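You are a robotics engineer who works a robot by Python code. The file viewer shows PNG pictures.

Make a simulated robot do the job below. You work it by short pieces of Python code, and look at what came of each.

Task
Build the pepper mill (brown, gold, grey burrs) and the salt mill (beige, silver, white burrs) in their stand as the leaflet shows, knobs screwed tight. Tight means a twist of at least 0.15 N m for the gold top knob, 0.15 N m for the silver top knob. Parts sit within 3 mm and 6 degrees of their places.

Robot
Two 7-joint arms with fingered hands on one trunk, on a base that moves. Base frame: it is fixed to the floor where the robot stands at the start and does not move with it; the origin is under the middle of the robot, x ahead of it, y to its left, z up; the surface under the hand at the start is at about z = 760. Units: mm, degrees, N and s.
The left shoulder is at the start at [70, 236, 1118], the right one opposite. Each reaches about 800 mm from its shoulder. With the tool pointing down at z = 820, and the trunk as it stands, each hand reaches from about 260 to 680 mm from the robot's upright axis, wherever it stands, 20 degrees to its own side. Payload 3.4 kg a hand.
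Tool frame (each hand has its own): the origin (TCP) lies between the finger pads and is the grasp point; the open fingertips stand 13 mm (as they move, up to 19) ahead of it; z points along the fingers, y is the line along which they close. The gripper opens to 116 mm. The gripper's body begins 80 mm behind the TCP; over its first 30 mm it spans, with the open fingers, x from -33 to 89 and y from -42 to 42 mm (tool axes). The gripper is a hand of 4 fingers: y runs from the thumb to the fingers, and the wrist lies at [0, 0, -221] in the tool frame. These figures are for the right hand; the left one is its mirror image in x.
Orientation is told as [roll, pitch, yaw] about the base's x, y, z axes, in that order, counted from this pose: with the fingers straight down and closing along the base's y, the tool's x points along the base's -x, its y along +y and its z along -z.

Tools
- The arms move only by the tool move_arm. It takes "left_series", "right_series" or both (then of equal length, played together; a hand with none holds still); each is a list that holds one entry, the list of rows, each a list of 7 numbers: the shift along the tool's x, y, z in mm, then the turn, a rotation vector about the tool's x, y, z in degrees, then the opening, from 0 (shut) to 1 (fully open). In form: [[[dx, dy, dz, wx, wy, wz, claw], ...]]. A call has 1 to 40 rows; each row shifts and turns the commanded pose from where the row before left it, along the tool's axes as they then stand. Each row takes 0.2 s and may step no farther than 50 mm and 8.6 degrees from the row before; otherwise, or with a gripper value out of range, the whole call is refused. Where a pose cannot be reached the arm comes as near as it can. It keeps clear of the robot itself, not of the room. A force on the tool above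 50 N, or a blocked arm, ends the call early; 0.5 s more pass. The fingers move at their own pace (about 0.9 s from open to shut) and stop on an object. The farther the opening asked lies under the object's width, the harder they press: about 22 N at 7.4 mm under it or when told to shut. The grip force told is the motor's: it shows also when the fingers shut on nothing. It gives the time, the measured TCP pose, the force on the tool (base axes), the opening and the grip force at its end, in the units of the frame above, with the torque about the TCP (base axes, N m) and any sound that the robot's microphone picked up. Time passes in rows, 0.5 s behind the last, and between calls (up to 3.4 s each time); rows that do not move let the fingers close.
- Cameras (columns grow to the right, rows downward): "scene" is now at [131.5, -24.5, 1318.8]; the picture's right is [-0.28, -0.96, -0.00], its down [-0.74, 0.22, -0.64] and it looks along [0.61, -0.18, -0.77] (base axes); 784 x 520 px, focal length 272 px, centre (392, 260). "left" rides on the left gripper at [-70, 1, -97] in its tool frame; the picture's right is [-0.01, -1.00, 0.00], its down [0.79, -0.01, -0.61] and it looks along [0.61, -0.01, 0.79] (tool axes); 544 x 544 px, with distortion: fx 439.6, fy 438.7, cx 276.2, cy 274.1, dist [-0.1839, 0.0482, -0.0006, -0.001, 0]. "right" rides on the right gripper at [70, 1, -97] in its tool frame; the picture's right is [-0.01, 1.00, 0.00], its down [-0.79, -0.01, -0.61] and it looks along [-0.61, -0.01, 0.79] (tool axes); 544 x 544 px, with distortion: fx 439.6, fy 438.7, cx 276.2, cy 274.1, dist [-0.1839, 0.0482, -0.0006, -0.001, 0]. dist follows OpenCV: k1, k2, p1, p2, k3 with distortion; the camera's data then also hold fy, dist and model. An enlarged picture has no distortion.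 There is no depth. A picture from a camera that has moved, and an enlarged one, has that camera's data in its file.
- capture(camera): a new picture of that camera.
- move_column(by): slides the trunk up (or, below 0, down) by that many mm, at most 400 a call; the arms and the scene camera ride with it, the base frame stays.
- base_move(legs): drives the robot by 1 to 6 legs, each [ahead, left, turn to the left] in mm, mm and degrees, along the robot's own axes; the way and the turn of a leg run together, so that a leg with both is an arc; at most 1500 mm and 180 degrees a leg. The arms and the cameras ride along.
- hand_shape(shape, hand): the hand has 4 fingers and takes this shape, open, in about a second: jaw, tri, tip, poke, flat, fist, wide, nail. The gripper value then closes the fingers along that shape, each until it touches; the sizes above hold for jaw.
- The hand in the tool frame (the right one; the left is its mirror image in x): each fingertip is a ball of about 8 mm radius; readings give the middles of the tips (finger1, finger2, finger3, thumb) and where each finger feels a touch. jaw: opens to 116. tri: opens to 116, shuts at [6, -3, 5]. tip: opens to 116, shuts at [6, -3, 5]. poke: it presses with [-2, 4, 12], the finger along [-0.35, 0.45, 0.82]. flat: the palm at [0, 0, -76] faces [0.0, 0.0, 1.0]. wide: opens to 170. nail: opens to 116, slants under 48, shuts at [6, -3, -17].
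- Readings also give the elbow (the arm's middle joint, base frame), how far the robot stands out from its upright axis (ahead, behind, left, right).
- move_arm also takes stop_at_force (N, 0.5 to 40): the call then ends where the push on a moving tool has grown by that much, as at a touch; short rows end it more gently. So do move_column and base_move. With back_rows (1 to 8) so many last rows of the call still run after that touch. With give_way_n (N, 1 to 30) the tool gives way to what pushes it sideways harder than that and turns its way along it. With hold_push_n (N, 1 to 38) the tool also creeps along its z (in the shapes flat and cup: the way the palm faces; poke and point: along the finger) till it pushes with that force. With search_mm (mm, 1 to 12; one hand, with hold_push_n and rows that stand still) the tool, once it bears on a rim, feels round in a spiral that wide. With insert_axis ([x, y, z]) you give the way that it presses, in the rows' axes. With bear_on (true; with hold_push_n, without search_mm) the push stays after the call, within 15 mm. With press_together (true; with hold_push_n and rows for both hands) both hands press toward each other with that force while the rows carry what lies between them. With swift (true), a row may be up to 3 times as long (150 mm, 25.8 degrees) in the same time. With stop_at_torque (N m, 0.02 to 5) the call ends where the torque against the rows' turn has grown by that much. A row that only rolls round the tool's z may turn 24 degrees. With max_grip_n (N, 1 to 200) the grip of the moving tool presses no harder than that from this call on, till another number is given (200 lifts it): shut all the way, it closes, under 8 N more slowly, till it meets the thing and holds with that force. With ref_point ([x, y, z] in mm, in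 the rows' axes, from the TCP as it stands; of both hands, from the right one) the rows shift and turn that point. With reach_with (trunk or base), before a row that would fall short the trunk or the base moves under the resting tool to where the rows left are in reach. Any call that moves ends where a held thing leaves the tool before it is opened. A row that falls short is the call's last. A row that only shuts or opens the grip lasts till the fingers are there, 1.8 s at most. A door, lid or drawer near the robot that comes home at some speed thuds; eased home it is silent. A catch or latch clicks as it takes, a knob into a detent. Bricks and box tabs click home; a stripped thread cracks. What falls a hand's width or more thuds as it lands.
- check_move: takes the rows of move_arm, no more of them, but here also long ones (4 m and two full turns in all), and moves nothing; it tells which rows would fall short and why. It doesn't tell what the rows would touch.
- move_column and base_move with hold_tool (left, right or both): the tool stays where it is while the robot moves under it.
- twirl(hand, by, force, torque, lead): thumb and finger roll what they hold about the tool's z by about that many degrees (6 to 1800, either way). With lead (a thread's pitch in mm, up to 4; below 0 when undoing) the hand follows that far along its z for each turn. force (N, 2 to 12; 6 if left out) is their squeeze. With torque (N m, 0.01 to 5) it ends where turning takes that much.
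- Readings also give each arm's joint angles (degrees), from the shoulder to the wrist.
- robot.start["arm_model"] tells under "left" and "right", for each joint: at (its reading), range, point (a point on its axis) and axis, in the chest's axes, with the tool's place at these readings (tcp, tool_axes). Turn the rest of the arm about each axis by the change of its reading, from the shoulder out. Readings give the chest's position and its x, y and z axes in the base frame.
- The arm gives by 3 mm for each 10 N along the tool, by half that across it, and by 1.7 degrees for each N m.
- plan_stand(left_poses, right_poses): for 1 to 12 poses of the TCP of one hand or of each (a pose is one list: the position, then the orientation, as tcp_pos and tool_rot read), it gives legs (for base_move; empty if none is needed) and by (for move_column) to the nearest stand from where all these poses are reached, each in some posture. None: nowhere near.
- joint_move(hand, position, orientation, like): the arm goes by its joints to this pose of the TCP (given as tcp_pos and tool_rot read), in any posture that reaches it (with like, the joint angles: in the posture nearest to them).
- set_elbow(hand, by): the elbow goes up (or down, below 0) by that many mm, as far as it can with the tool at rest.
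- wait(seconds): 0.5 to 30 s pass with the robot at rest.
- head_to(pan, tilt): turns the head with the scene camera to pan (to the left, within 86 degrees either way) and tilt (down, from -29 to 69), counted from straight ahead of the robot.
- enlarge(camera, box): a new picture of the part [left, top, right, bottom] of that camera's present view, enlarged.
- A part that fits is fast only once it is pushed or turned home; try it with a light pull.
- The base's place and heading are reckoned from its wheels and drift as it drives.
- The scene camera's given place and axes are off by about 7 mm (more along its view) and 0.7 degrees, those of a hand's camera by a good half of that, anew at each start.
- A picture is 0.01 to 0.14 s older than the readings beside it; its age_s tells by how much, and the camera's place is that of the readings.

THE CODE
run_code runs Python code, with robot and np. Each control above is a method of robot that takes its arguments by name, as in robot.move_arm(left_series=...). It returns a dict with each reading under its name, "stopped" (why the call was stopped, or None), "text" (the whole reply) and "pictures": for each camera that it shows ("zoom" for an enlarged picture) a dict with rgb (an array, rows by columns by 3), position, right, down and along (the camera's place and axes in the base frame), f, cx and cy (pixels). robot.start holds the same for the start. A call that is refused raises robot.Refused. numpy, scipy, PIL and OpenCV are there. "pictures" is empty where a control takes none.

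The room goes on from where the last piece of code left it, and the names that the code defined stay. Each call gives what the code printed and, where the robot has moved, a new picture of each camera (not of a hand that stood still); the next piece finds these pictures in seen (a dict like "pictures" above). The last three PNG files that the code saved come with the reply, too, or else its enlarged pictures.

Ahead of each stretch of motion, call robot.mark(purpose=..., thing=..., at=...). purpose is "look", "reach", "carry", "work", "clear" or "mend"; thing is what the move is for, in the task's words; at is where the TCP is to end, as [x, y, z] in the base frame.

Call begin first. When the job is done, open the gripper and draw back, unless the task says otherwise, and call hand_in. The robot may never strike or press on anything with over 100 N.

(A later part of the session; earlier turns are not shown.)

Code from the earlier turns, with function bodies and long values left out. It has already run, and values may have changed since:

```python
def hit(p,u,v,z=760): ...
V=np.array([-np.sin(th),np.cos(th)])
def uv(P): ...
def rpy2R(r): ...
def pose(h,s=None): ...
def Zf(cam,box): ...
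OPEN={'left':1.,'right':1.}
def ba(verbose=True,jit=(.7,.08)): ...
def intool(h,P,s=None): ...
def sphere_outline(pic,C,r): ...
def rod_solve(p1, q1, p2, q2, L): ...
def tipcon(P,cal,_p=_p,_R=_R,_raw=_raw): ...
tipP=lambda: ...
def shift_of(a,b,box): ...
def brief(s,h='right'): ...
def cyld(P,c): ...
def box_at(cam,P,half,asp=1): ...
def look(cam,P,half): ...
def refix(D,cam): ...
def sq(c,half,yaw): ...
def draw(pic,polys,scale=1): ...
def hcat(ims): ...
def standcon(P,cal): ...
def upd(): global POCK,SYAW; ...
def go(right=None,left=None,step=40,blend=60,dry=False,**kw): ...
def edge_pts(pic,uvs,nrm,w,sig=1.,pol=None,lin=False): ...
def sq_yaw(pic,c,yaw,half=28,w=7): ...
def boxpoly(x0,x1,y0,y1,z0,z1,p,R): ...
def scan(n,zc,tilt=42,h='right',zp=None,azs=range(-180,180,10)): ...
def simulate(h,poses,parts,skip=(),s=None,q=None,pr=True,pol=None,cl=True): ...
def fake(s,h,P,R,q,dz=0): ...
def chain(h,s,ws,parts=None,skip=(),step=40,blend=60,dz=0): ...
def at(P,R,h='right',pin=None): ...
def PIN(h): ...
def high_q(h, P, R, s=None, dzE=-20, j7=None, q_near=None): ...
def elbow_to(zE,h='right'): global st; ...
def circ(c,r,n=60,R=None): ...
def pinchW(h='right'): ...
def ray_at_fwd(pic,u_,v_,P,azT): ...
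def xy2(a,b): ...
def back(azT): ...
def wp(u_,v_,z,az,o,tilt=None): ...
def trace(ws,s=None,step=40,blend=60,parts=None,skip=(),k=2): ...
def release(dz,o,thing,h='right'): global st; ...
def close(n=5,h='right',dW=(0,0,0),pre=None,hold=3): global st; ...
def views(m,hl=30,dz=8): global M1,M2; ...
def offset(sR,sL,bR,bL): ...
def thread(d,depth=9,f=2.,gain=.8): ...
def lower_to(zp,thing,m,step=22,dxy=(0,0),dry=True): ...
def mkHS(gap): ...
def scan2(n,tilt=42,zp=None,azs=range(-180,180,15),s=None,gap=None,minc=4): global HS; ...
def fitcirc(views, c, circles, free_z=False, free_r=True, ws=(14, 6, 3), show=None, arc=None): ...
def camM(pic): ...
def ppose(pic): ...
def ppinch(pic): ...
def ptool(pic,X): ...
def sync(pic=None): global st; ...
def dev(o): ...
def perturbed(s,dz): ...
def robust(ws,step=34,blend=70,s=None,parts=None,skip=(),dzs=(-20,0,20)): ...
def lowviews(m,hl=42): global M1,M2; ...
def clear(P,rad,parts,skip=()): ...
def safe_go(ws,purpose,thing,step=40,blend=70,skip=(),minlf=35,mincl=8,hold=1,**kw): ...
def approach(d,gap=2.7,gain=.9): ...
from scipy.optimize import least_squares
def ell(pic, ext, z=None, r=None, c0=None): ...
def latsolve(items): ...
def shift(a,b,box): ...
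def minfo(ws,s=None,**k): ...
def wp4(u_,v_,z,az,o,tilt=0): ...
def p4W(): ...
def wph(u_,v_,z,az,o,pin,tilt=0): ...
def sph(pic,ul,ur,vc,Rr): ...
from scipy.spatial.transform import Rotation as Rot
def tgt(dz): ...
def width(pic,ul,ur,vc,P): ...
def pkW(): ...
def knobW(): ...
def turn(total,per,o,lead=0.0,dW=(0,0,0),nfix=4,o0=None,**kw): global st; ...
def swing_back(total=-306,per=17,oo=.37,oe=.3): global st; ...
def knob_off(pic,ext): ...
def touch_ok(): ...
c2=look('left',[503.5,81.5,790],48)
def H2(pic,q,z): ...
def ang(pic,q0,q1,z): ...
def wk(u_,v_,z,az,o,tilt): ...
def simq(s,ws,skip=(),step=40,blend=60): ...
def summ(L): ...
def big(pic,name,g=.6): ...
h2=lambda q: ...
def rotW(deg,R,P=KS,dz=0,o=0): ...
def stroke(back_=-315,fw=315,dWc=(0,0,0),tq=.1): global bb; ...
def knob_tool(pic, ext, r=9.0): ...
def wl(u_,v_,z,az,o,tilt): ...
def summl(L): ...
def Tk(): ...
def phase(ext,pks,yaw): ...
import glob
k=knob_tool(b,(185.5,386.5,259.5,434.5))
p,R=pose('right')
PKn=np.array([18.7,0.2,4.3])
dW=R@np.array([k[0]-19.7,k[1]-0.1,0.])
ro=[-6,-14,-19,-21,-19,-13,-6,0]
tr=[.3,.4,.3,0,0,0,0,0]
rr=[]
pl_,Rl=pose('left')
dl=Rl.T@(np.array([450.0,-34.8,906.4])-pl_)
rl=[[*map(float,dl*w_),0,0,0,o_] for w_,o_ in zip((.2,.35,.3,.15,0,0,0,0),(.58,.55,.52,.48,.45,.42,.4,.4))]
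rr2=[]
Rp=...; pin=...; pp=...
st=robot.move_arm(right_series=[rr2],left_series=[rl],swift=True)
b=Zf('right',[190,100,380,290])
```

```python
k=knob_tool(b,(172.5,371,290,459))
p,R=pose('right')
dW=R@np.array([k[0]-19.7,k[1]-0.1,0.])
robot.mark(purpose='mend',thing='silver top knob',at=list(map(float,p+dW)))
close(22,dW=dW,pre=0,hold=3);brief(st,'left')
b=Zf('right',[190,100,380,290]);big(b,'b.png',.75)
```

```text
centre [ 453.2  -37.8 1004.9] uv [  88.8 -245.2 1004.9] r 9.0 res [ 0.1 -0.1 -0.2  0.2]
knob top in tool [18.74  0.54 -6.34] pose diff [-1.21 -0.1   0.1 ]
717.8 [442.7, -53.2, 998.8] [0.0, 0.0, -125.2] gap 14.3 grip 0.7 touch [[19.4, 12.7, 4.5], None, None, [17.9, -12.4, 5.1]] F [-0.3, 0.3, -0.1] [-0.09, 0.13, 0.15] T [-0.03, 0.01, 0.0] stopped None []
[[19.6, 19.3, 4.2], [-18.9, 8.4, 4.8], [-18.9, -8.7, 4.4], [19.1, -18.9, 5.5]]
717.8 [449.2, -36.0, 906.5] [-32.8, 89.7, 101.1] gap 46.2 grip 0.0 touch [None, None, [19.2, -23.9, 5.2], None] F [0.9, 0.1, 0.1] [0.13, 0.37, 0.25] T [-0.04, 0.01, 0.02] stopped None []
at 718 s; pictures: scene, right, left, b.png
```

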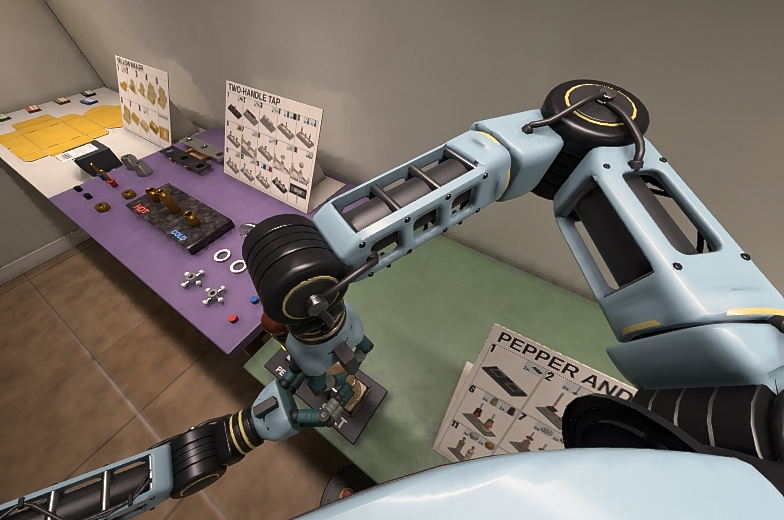

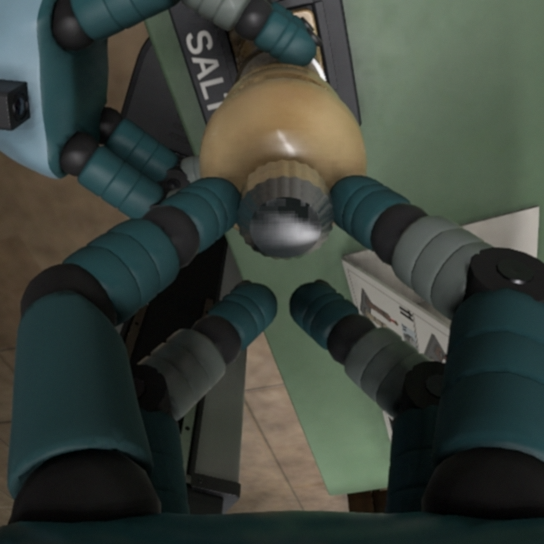

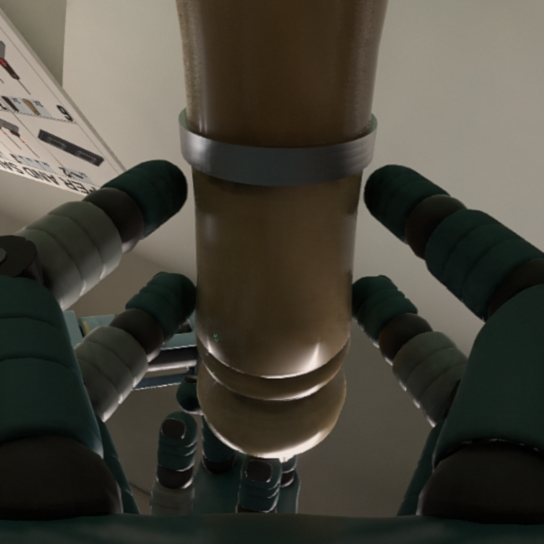

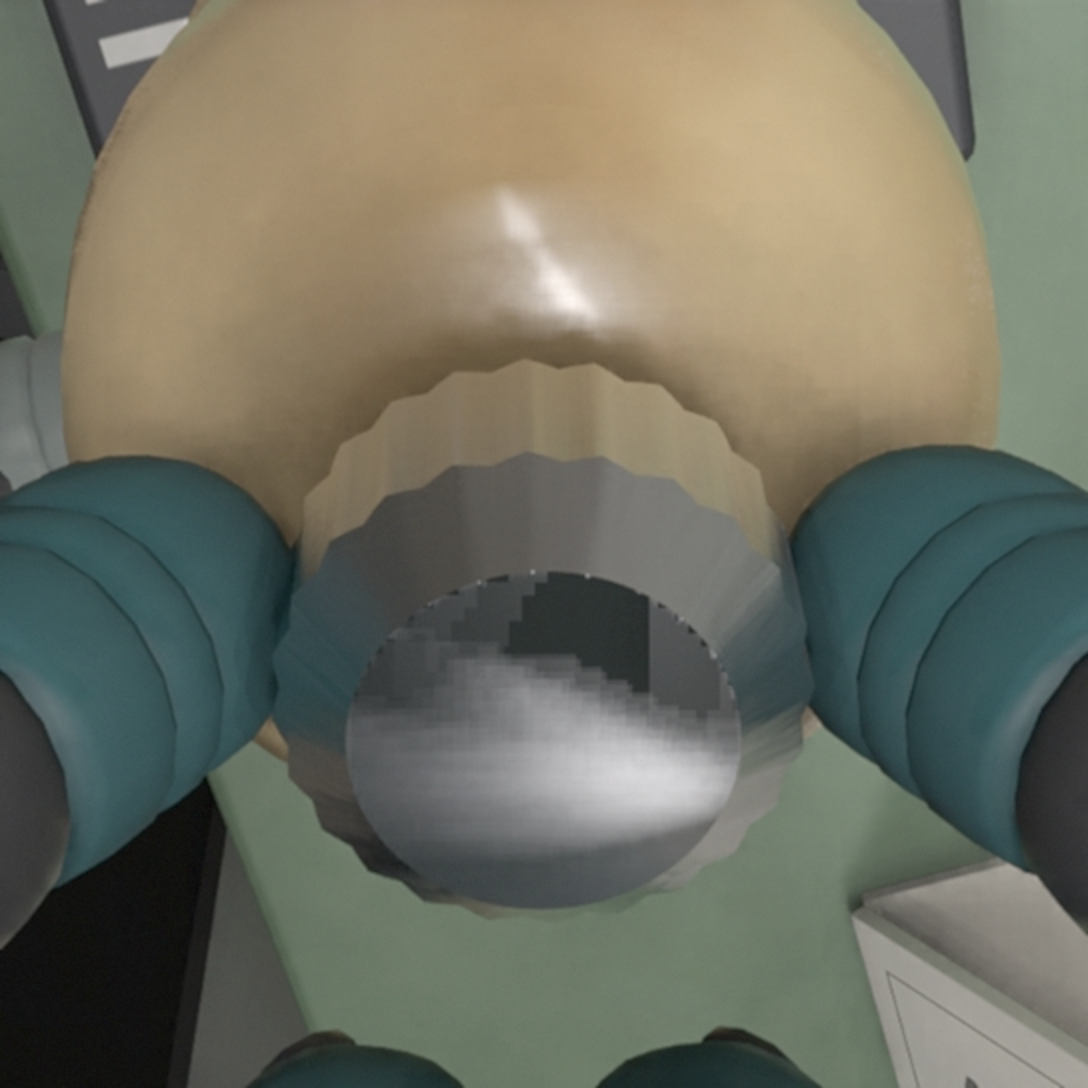

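```python
PKn=np.array([18.8,0.3,4.2])
robot.mark(purpose='work',thing='silver top knob',at=list(map(float,pose('right')[0])))
rows=[[0,0,0,0,0,0,0.]]*3+[[0,0,0,0,0,2.,0.]]*7
st=robot.move_arm(right_series=[rows],ref_point=list(map(float,PKn)),stop_at_torque=0.24)
brief(st);brief(st,'left');print(st['right_fingertips'],st['right_joint angles'],knobW())
print('about knob',round(Tk(),3))
b=Zf('right',[190,100,380,290]);big(b,'b.png',.75)
```

```text
720.9 [440.8, -50.9, 1013.3] [-0.3, 1.3, -136.4] gap 7.7 grip 4.8 touch [[14.0, 1.9, 8.0], None, None, [19.3, -8.3, 9.5]] F [-1.4, -0.4, 4.7] None T [0.1, -0.04, -0.02] stopped stopped in row 10 (right hand): the force on the tool passed its limit at 73 N (the readings are from after the stop); the commanded pose is now the measured one ['stops so far: 1, the hardest at 73 N', 'stopped in row 10 (right hand): the force on the tool passed its limit at 73 N (the readings are from after the stop); the commanded pose is now the measured one']
720.9 [448.9, -35.7, 906.1] [-32.0, 89.6, 101.8] gap 46.6 grip 0.0 touch None F [-0.6, -0.1, -0.5] None T [-0.02, -0.01, 0.01] stopped stopped in row 10 (right hand): the force on the tool passed its limit at 73 N (the readings are from after the stop); the commanded pose is now the measured one ['stops so far: 1, the hardest at 73 N', 'stopped in row 10 (right hand): the force on the tool passed its limit at 73 N (the readings are from after the stop); the commanded pose is now the measured one']
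[[18.7, 3.0, -0.2], [-18.4, 2.0, 2.0], [-19.2, -6.8, 4.9], [18.6, -8.6, 2.0]] [104.5, 16.4, -91.6, 124.2, -78.4, 84.0, 2.3] [ 454.67  -38.07 1009.53]
about knob -0.032
at 721 s; hardest force stop 73 N; pictures: scene, right, b.png
```

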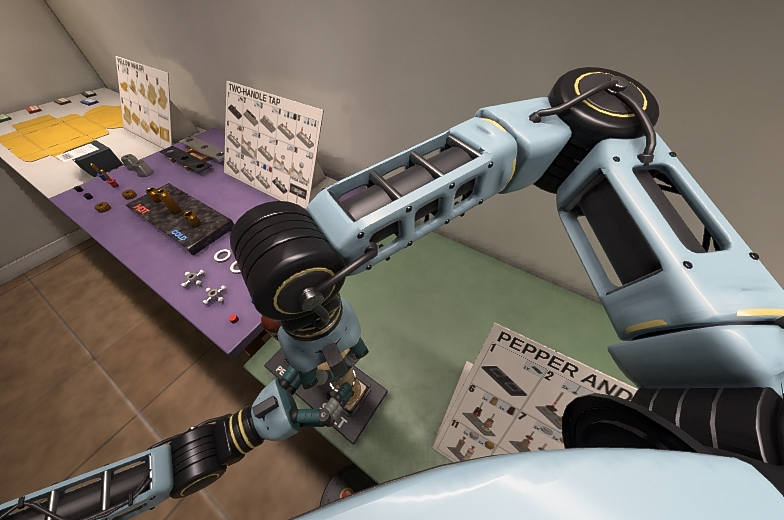

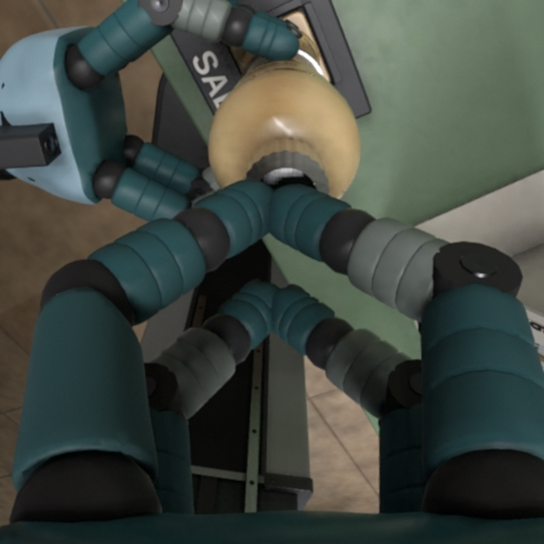

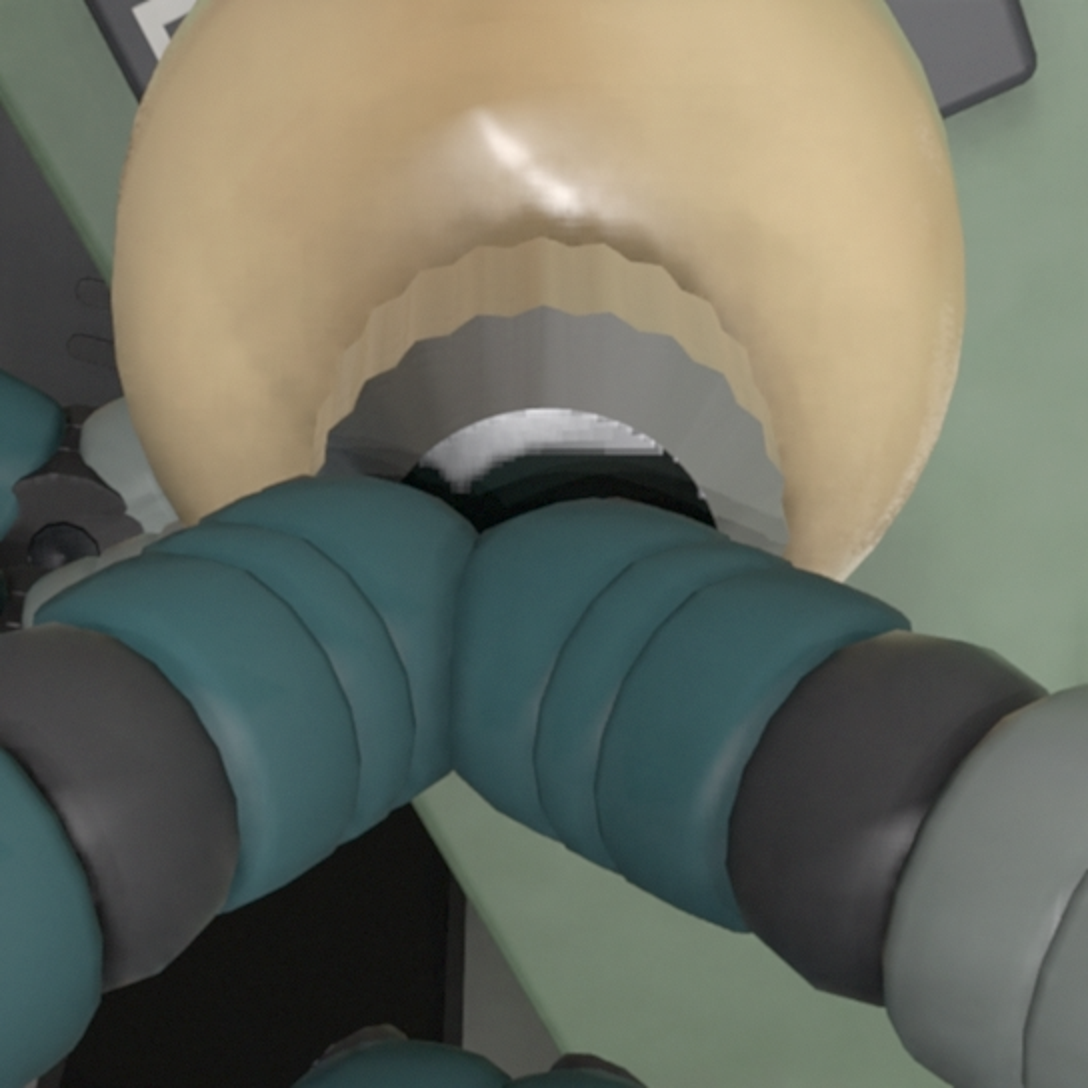

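```python
bnow=b
c=np.array([453.2,-38.3,1005.5])
# centre from the visible far arc of the top flat and the band's edges
def ringfit(pic,pts,z,r):
    P=np.array([hit(pic,x/2-.25,y/2-.25,z) for x,y in pts])
    s=least_squares(lambda q:np.hypot(P[:,0]-q[0],P[:,1]-q[1])-r,[453,-38]);a=np.degrees(np.arctan2(P[:,1]-s.x[1],P[:,0]-s.x[0]))
    return np.round(s.x,1),np.round(a,1),np.round(s.fun,2)
pts=[(363,385),(418,342),(481,314),(544,305),(611,312),(672,334),(722,371)]
for z in (998,999.5,1001): print(z,ringfit(b,pts,z,12.75))
print(pose('right'),b['raw']['position'])
a=look('left',[453.2,-38.5,990],40)
s2=look('scene',[455,-40,790],50)
```

```text
998 (array([453.6, -38.5]), array([91.5, 75. , 59. , 44.5, 29.1, 14. , -0.8]), array([ 0.08, -0.04, -0.01, -0.04, -0.03,  0.04,  0.03]))
999.5 (array([454. , -38.1]), array([90.9, 74.5, 58.8, 44.5, 29.3, 14.5, -0.2]), array([ 0.04, -0.04,  0.01, -0.01, -0.02,  0.04, -0.  ]))
1001 (array([454.3, -37.7]), array([90.3, 74.1, 58.6, 44.5, 29.5, 14.9,  0.4]), array([ 0.01, -0.04,  0.02,  0.01, -0.  ,  0.03, -0.04]))
(array([ 440.8,  -50.9, 1013.3]), array([[ 0.72,  0.69,  0.01],
       [ 0.69, -0.72,  0.02],
       [ 0.02, -0.01, -1.  ]])) [ 490.    -4.6 1113.8]
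at 721 s; pictures: 1218_zoom.png, 1220_zoom.png
```

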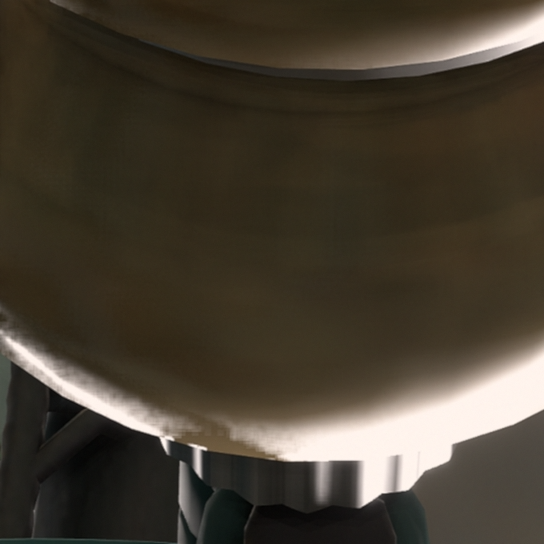

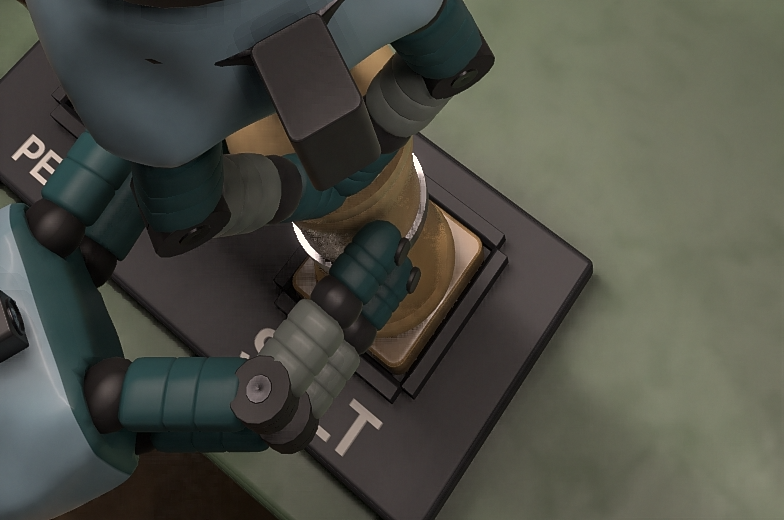

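```python
p,R=pose('right')
Rt=rpy2R([0,0,-125.2]);Pt=np.array([442.7,-53.2,997.0])
rv=Rot.from_matrix(R.T@Rt).as_rotvec()
rows=[[0,0,-1.5,0,0,0,.34]];Rp=R;pp=p+R@[0,0,-1.5];p0=pp.copy()
rows.append([0,0,0,0,0,0,.34])
for f_,fz,o_ in ((.35,.12,.34),(.75,.4,.34),(1,.72,.32),(1,.93,.3),(1,1,.3)):
    Rn=R@Rot.from_rotvec(rv*f_).as_matrix();pn=p0+(Pt-p0)*np.array([f_,f_,fz])
    rows.append([*map(float,Rp.T@(pn-pp)),*map(float,np.degrees(Rot.from_matrix(Rp.T@Rn).as_rotvec())),o_]);Rp,pp=Rn,pn
robot.mark(purpose='mend',thing='silver top knob',at=list(map(float,Pt)))
st=robot.move_arm(right_series=[rows],stop_at_force=10);OPEN['right']=.3
brief(st);brief(st,'left');print(st['right_fingertips'])
b=Zf('right',[190,100,380,290]);big(b,'b.png',.75)
```

```text
722.3 [440.7, -48.3, 1021.9] [0.7, 1.1, -135.2] gap 42.0 grip 0.1 touch [[14.0, 40.6, 14.5], None, None, None] F [-0.1, -0.1, 4.2] None T [-0.11, -0.25, 0.02] stopped stopped in row 4 (right hand): the force on the tool changed by as much as was asked; the commanded pose now lies on the row's line, as far along as the tool got ['stops so far: 1, the hardest at 73 N', "stopped in row 4 (right hand): the force on the tool changed by as much as was asked; the commanded pose now lies on the row's line, as far along as the tool got"]
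722.3 [450.0, -34.1, 905.9] [-33.5, 89.7, 100.1] gap 46.4 grip 0.1 touch None F [0.3, 0.6, -0.2] None T [0.0, -0.02, 0.0] stopped stopped in row 4 (right hand): the force on the tool changed by as much as was asked; the commanded pose now lies on the row's line, as far along as the tool got ['stops so far: 1, the hardest at 73 N', "stopped in row 4 (right hand): the force on the tool changed by as much as was asked; the commanded pose now lies on the row's line, as far along as the tool got"]
[[18.8, 36.8, 4.3], [-19.3, 27.8, 4.4], [-18.9, -26.7, 5.1], [19.0, -27.0, 4.8]]
at 722 s; pictures: scene, right, b.png
```

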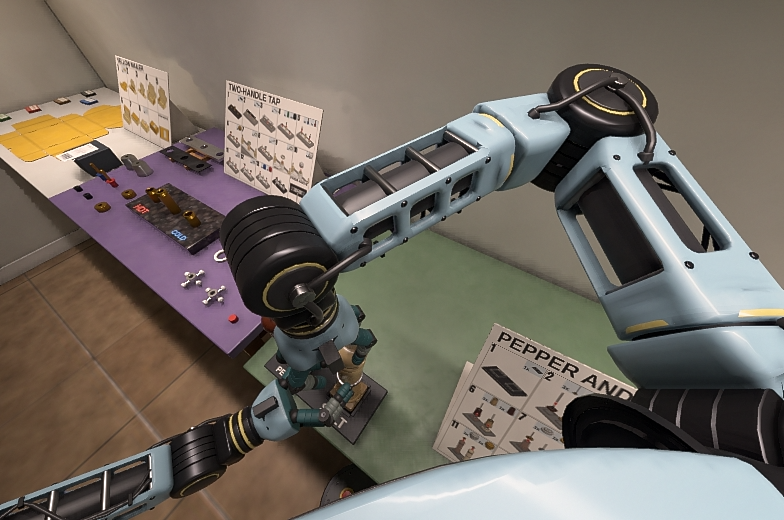

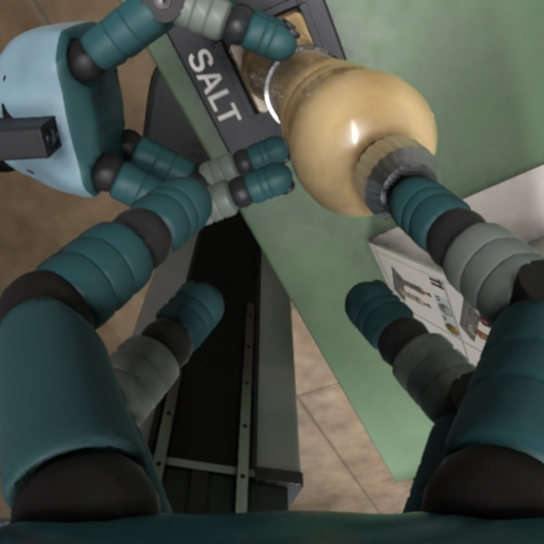

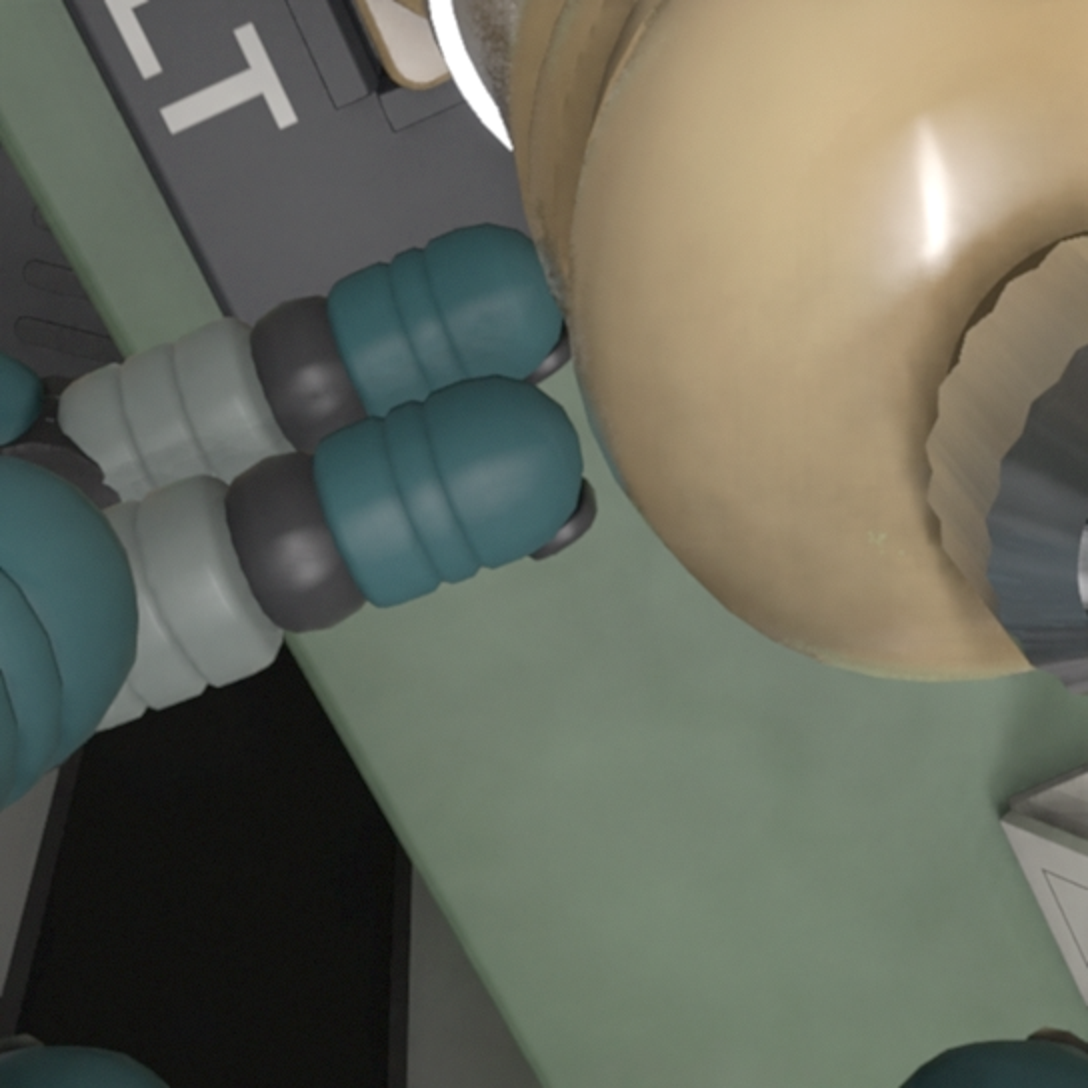

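```python
b=Zf('right',[330,100,490,260]);big(b,'b.png',.75)
p,R=pose('right');print(p+R@np.array(st['right_touch'][0]),p+R@np.array(st['right_fingertips'][0]))
s1=look('scene',[470,-60,890],125)
```

```text
[ 479.55  -67.18 1008.17] [ 480.06  -61.15 1018.41]
at 722 s; pictures: b.png
```

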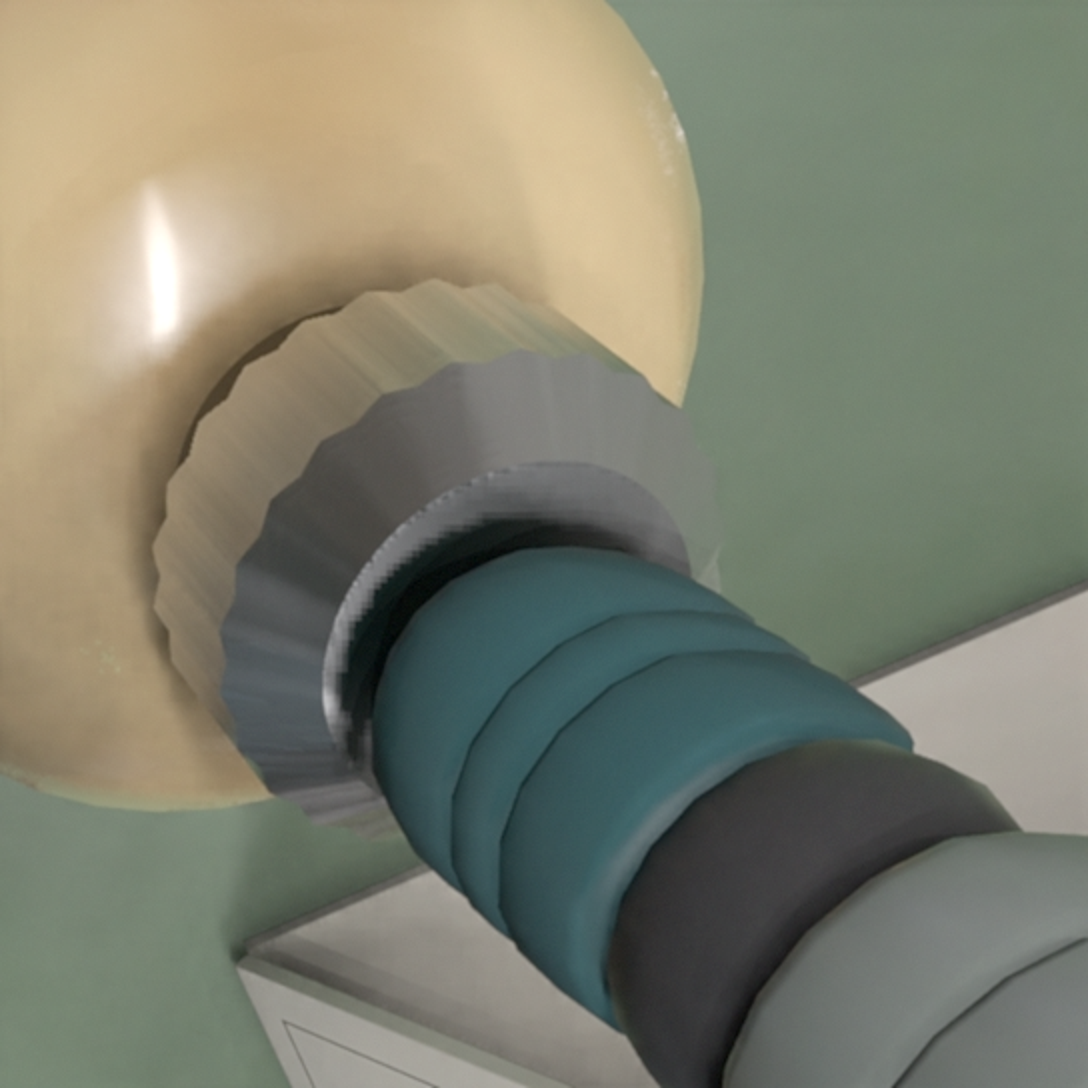

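```python
Kx=hit(b,254,320,1007.6);U=np.array([453.2,-38.4,1005.6]);d=U-Kx;print(Kx,d,np.linalg.norm(d[:2]))
dW=np.r_[d[:2]*(1-4/np.linalg.norm(d[:2])),-0.8]
w=np.array([1,2,2.6,3,3,3,3,3,3,2.6,2,1.4]);w=w/w.sum()
p,R=pose('right')
robot.mark(purpose='mend',thing='salt mill',at=list(map(float,p+dW)))
st=robot.move_arm(right_series=[[[*map(float,R.T@dW*w_),0,0,0,.34] for w_ in w]],stop_at_force=10)
brief(st);brief(st,'left');print(st['right_fingertips'])
b=Zf('right',[330,100,490,260])
s2=look('scene',[455,-40,790],50)
```

```text
[ 480.98  -62.85 1007.6 ] [-27.78  24.45  -2.  ] 37.00339584390894
725.1 [416.6, -27.9, 1020.9] [0.5, 1.0, -135.4] gap 38.8 grip 0.0 touch [[19.4, 30.1, 12.8], None, None, None] F [0.7, -1.9, 4.5] None T [-0.05, -0.15, -0.03] stopped None ['stops so far: 1, the hardest at 73 N']
725.1 [449.7, -34.5, 905.9] [-35.1, 89.6, 98.5] gap 46.4 grip 0.1 touch None F [0.2, -0.5, -0.2] None T [0.02, -0.01, -0.02] stopped None ['stops so far: 1, the hardest at 73 N']
[[19.2, 27.7, 4.9], [-19.3, 27.8, 4.4], [-18.9, -26.7, 5.1], [19.0, -27.0, 4.8]]
at 725 s; pictures: scene, right, 1228_zoom.png, 1230_zoom.png
```

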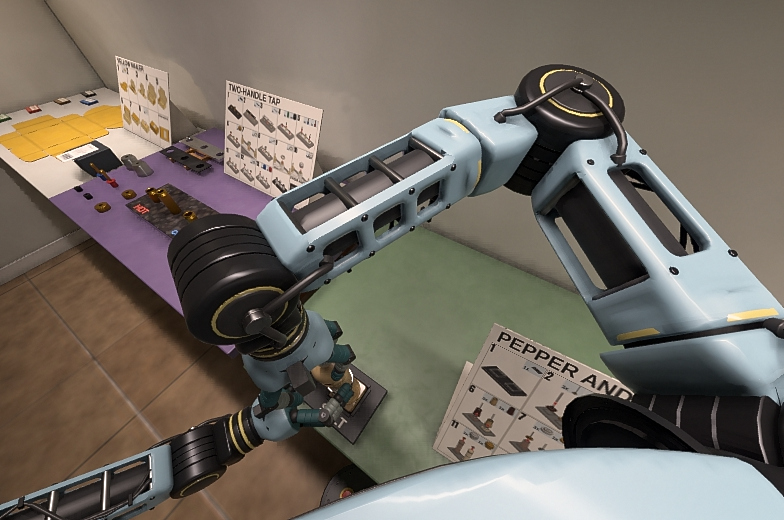

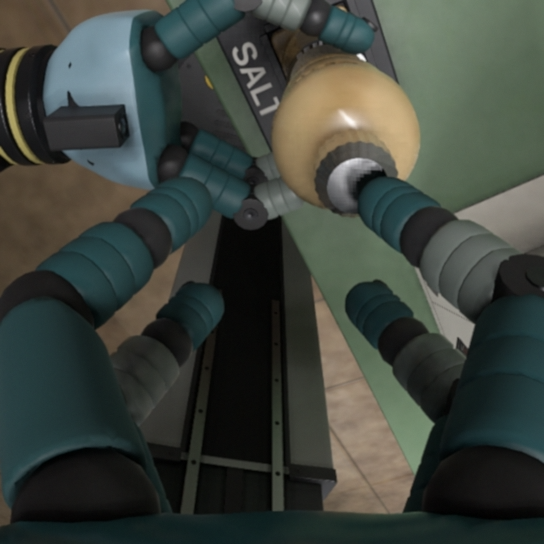

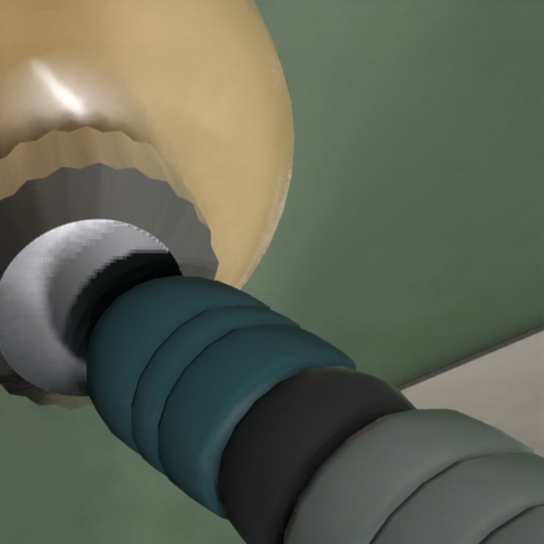

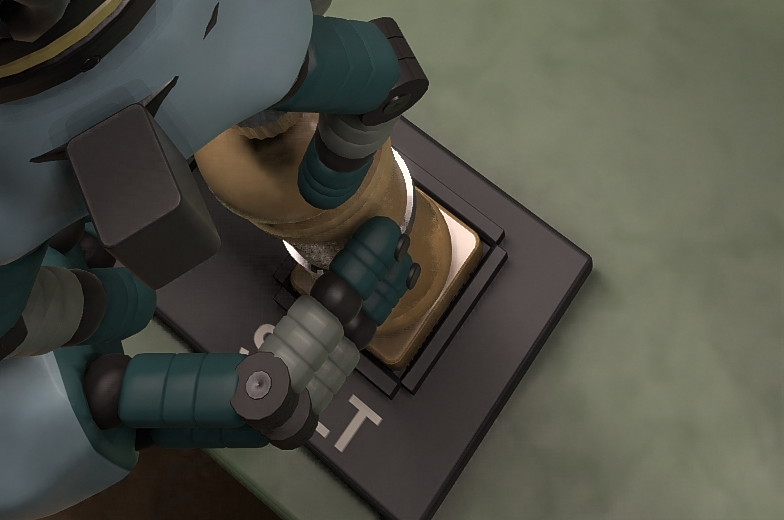

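```python
b=Zf('right',[290,110,430,250])
big(b,'b.png',.75)
```

```text
at 725 s; pictures: b.png
```

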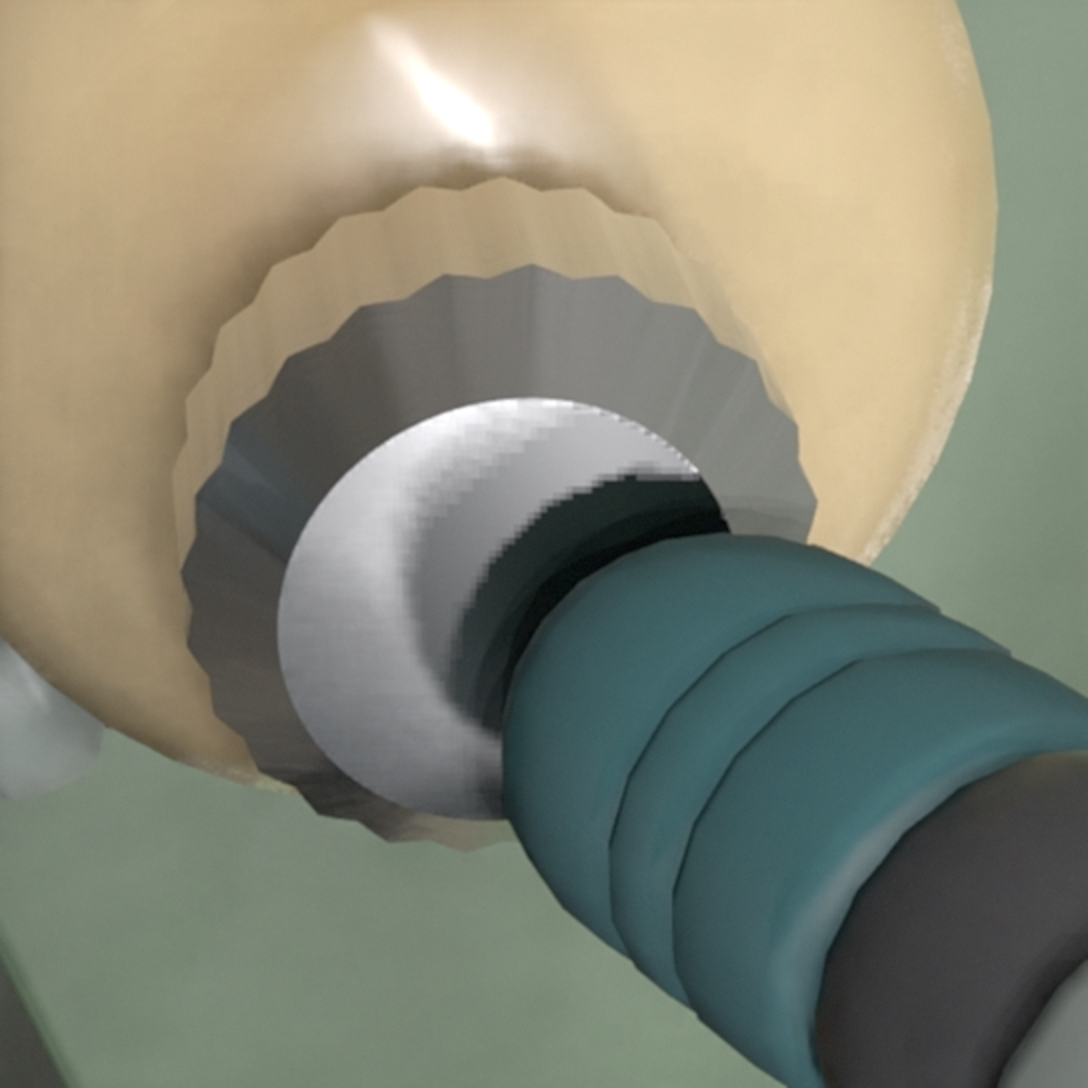

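```python
c,_=ell(b,(139,None,199,409.5),r=9.0,c0=U)
c2,_=ell(b,(139,None,199,409.5),r=9.0,z=1006.5,c0=U)
p,R=pose('right');print(p+R@np.array(st['right_touch'][0]),U-c2)
```

```text
Traceback (most recent call last):
  File "code348", line 1, in <module>
    c,_=ell(b,(139,None,199,409.5),r=9.0,c0=U)
        ~~~^^^^^^^^^^^^^^^^^^^^^^^^^^^^^^^^^^^
  File "code136", line 15, in ell
    print('centre',np.round(c,1),'uv',np.round(uv(c),1),'r',round(rr,2),'res',np.round(s.fun,1))
                                               ~~^^^
  File "code6", line 5, in uv
    d=np.array(P[:2])-T0; return np.array([d@U,d@V]+list(P[2:]))
                                           ~^~
ValueError: matmul: Input operand 1 has a mismatch in its core dimension 0, with gufunc signature (n?,k),(k,m?)->(n?,m?) (size 3 is different from 2)
at 725 s; pictures: none, as the robot has not moved
```

```python
UP=np.array([453.2,-38.4,1005.6]);U=np.array([V[1],-V[0]]);print(U,V,uv(UP))
c,_=ell(b,(139,None,199,409.5),r=9.0,c0=UP)
c2,_=ell(b,(139,None,199,409.5),r=9.0,z=1006.5,c0=UP)
p,R=pose('right');print(p+R@np.array(st['right_touch'][0]),UP-c2)
```

```text
[ 0.94 -0.35] [0.35 0.94] [  89.   -245.79 1005.6 ]
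centre [ 444.5  -30.2 1005.8] uv [  78.  -241.1 1005.8] r 9.0 res [ 0.  0. -0.]
centre [ 444.6  -29.9 1006.5] uv [  78.  -240.8 1006.5] r 9.0 res [ 0.  -0.6  0.7]
[ 451.78  -35.64 1008.7 ] [ 8.55 -8.48 -0.9 ]
at 725 s; pictures: none, as the robot has not moved
```

```python
p,R=pose('right')
steps=[np.array([8.0,-7.8,0.4])*w_ for w_ in (.15,.25,.25,.2,.15)]+[np.array([0,0,z_]) for z_ in (1,1.5,2,3,3)]
robot.mark(purpose='mend',thing='salt mill',at=list(map(float,p+sum(steps))))
st=robot.move_arm(right_series=[[[*map(float,R.T@s_),0,0,0,.34] for s_ in steps]],stop_at_force=12);OPEN['right']=.34
brief(st);brief(st,'left');print(st['right_fingertips'])
b=Zf('right',[270,80,410,220]);big(b,'b.png',.75)
s2=look('scene',[455,-40,790],50)
```

```text
727.6 [423.2, -35.3, 1030.2] [0.2, 0.8, -135.3] gap 38.3 grip 0.0 touch None F [-0.5, 1.0, 0.5] None T [-0.02, -0.01, 0.0] stopped None ['stops so far: 1, the hardest at 73 N']
727.6 [449.8, -34.2, 905.9] [-32.1, 89.8, 101.5] gap 46.4 grip 0.1 touch None F [1.0, 1.0, -0.3] None T [0.0, -0.01, 0.02] stopped None ['stops so far: 1, the hardest at 73 N']
[[19.0, 26.8, 5.3], [-19.3, 27.8, 4.4], [-18.9, -26.7, 5.1], [19.0, -27.0, 4.8]]
at 728 s; pictures: scene, right, left, b.png
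```

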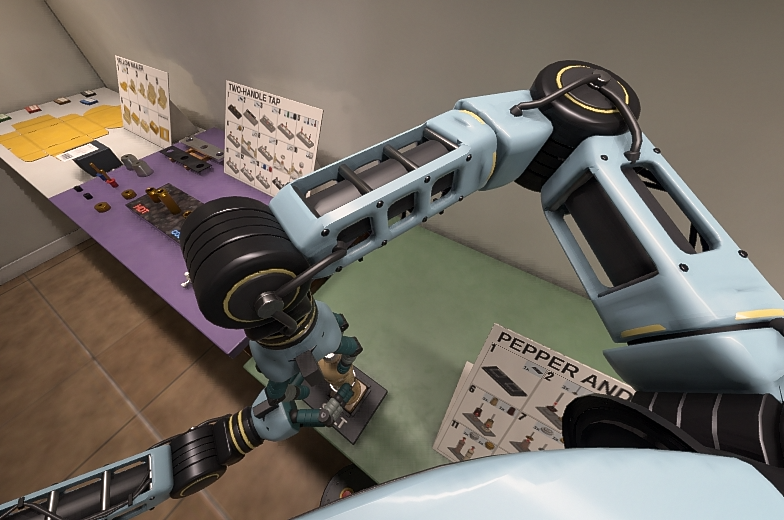

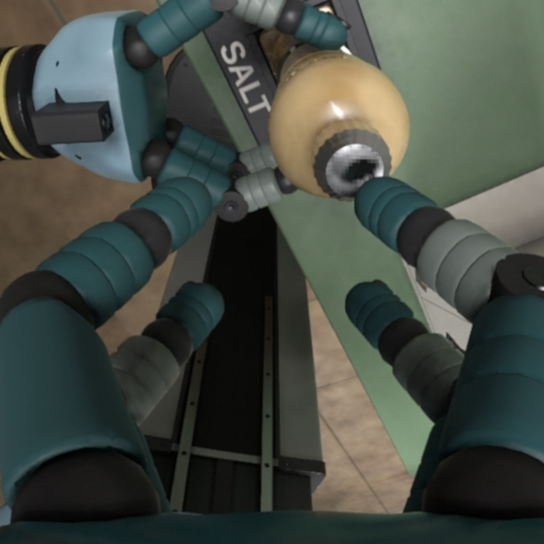

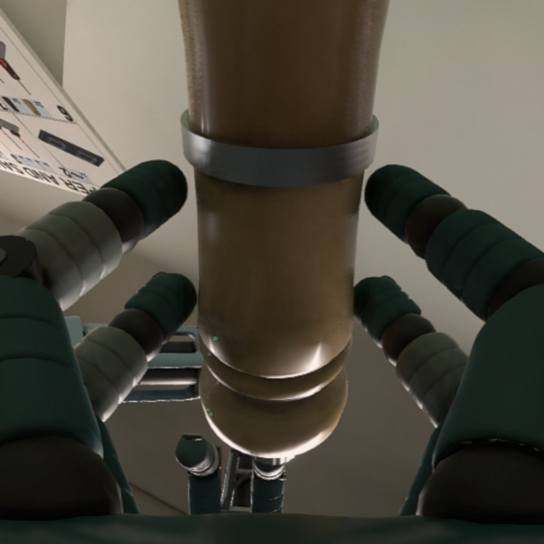

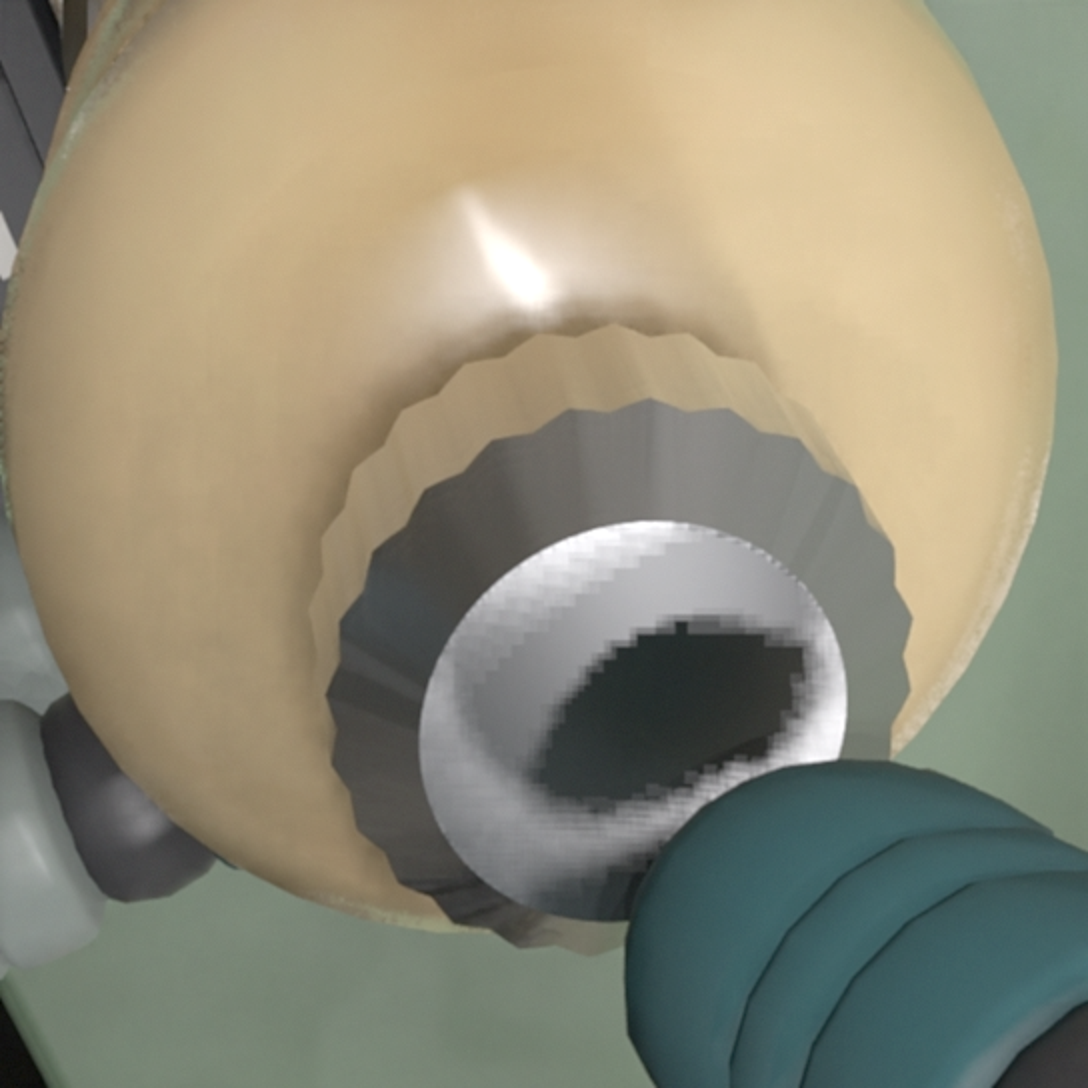

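```python
c,_=ell(b,(209.5,424,260,461),r=9.0,c0=UP)
p,R=pose('right')
Rt=rpy2R([0,0,-125.2]);Pt=np.array([442.7,-53.2,997.6])
ws=[(Pt+[0,0,30],Rt,.34),(Pt+[0,0,10],Rt,.34),(Pt,Rt,.3)]
robot.mark(purpose='mend',thing='silver top knob',at=list(map(float,Pt)))
go(right=ws,step=10,blend=5,hold=1)
brief(st,'left')
b=Zf('right',[190,100,380,290]);big(b,'b.png',.75)
```

```text
centre [ 453.4  -37.1 1006.3] uv [  88.8 -244.5 1006.3] r 9.0 res [ 0.1 -0.1 -0.1  0.2]
right tcp [ 443.5  -55.4 1000.1] err [ 0.8 -2.2  2.5] [ 0.33 -0.23 -0.1 ] gap 34.1 grip 0.0 F [0.5, -0.3, 0.4] 
   q [101.3, 17.0, -92.7, 124.6, -81.1, 84.4, -9.0] elbow [638.1, -286.2, 1248.5] tips [[19.7, 25.3, 4.5], [-19.1, 25.4, 3.8], [-18.5, -25.2, 3.8], [19.6, -24.9, 4.4]]
stopped None ["right joints allow a turn about the tool's z of: [240.0, -160.0]", 'stops so far: 1, the hardest at 73 N'] chest [207.9, -195.7, 1192.8]
730.3 [449.9, -34.2, 905.8] [-31.6, 89.6, 102.3] gap 46.4 grip 0.0 touch None F [-0.1, -0.3, -0.6] None T [-0.02, 0.01, 0.06] stopped None ['stops so far: 1, the hardest at 73 N']
at 730 s; pictures: scene, right, b.png
```

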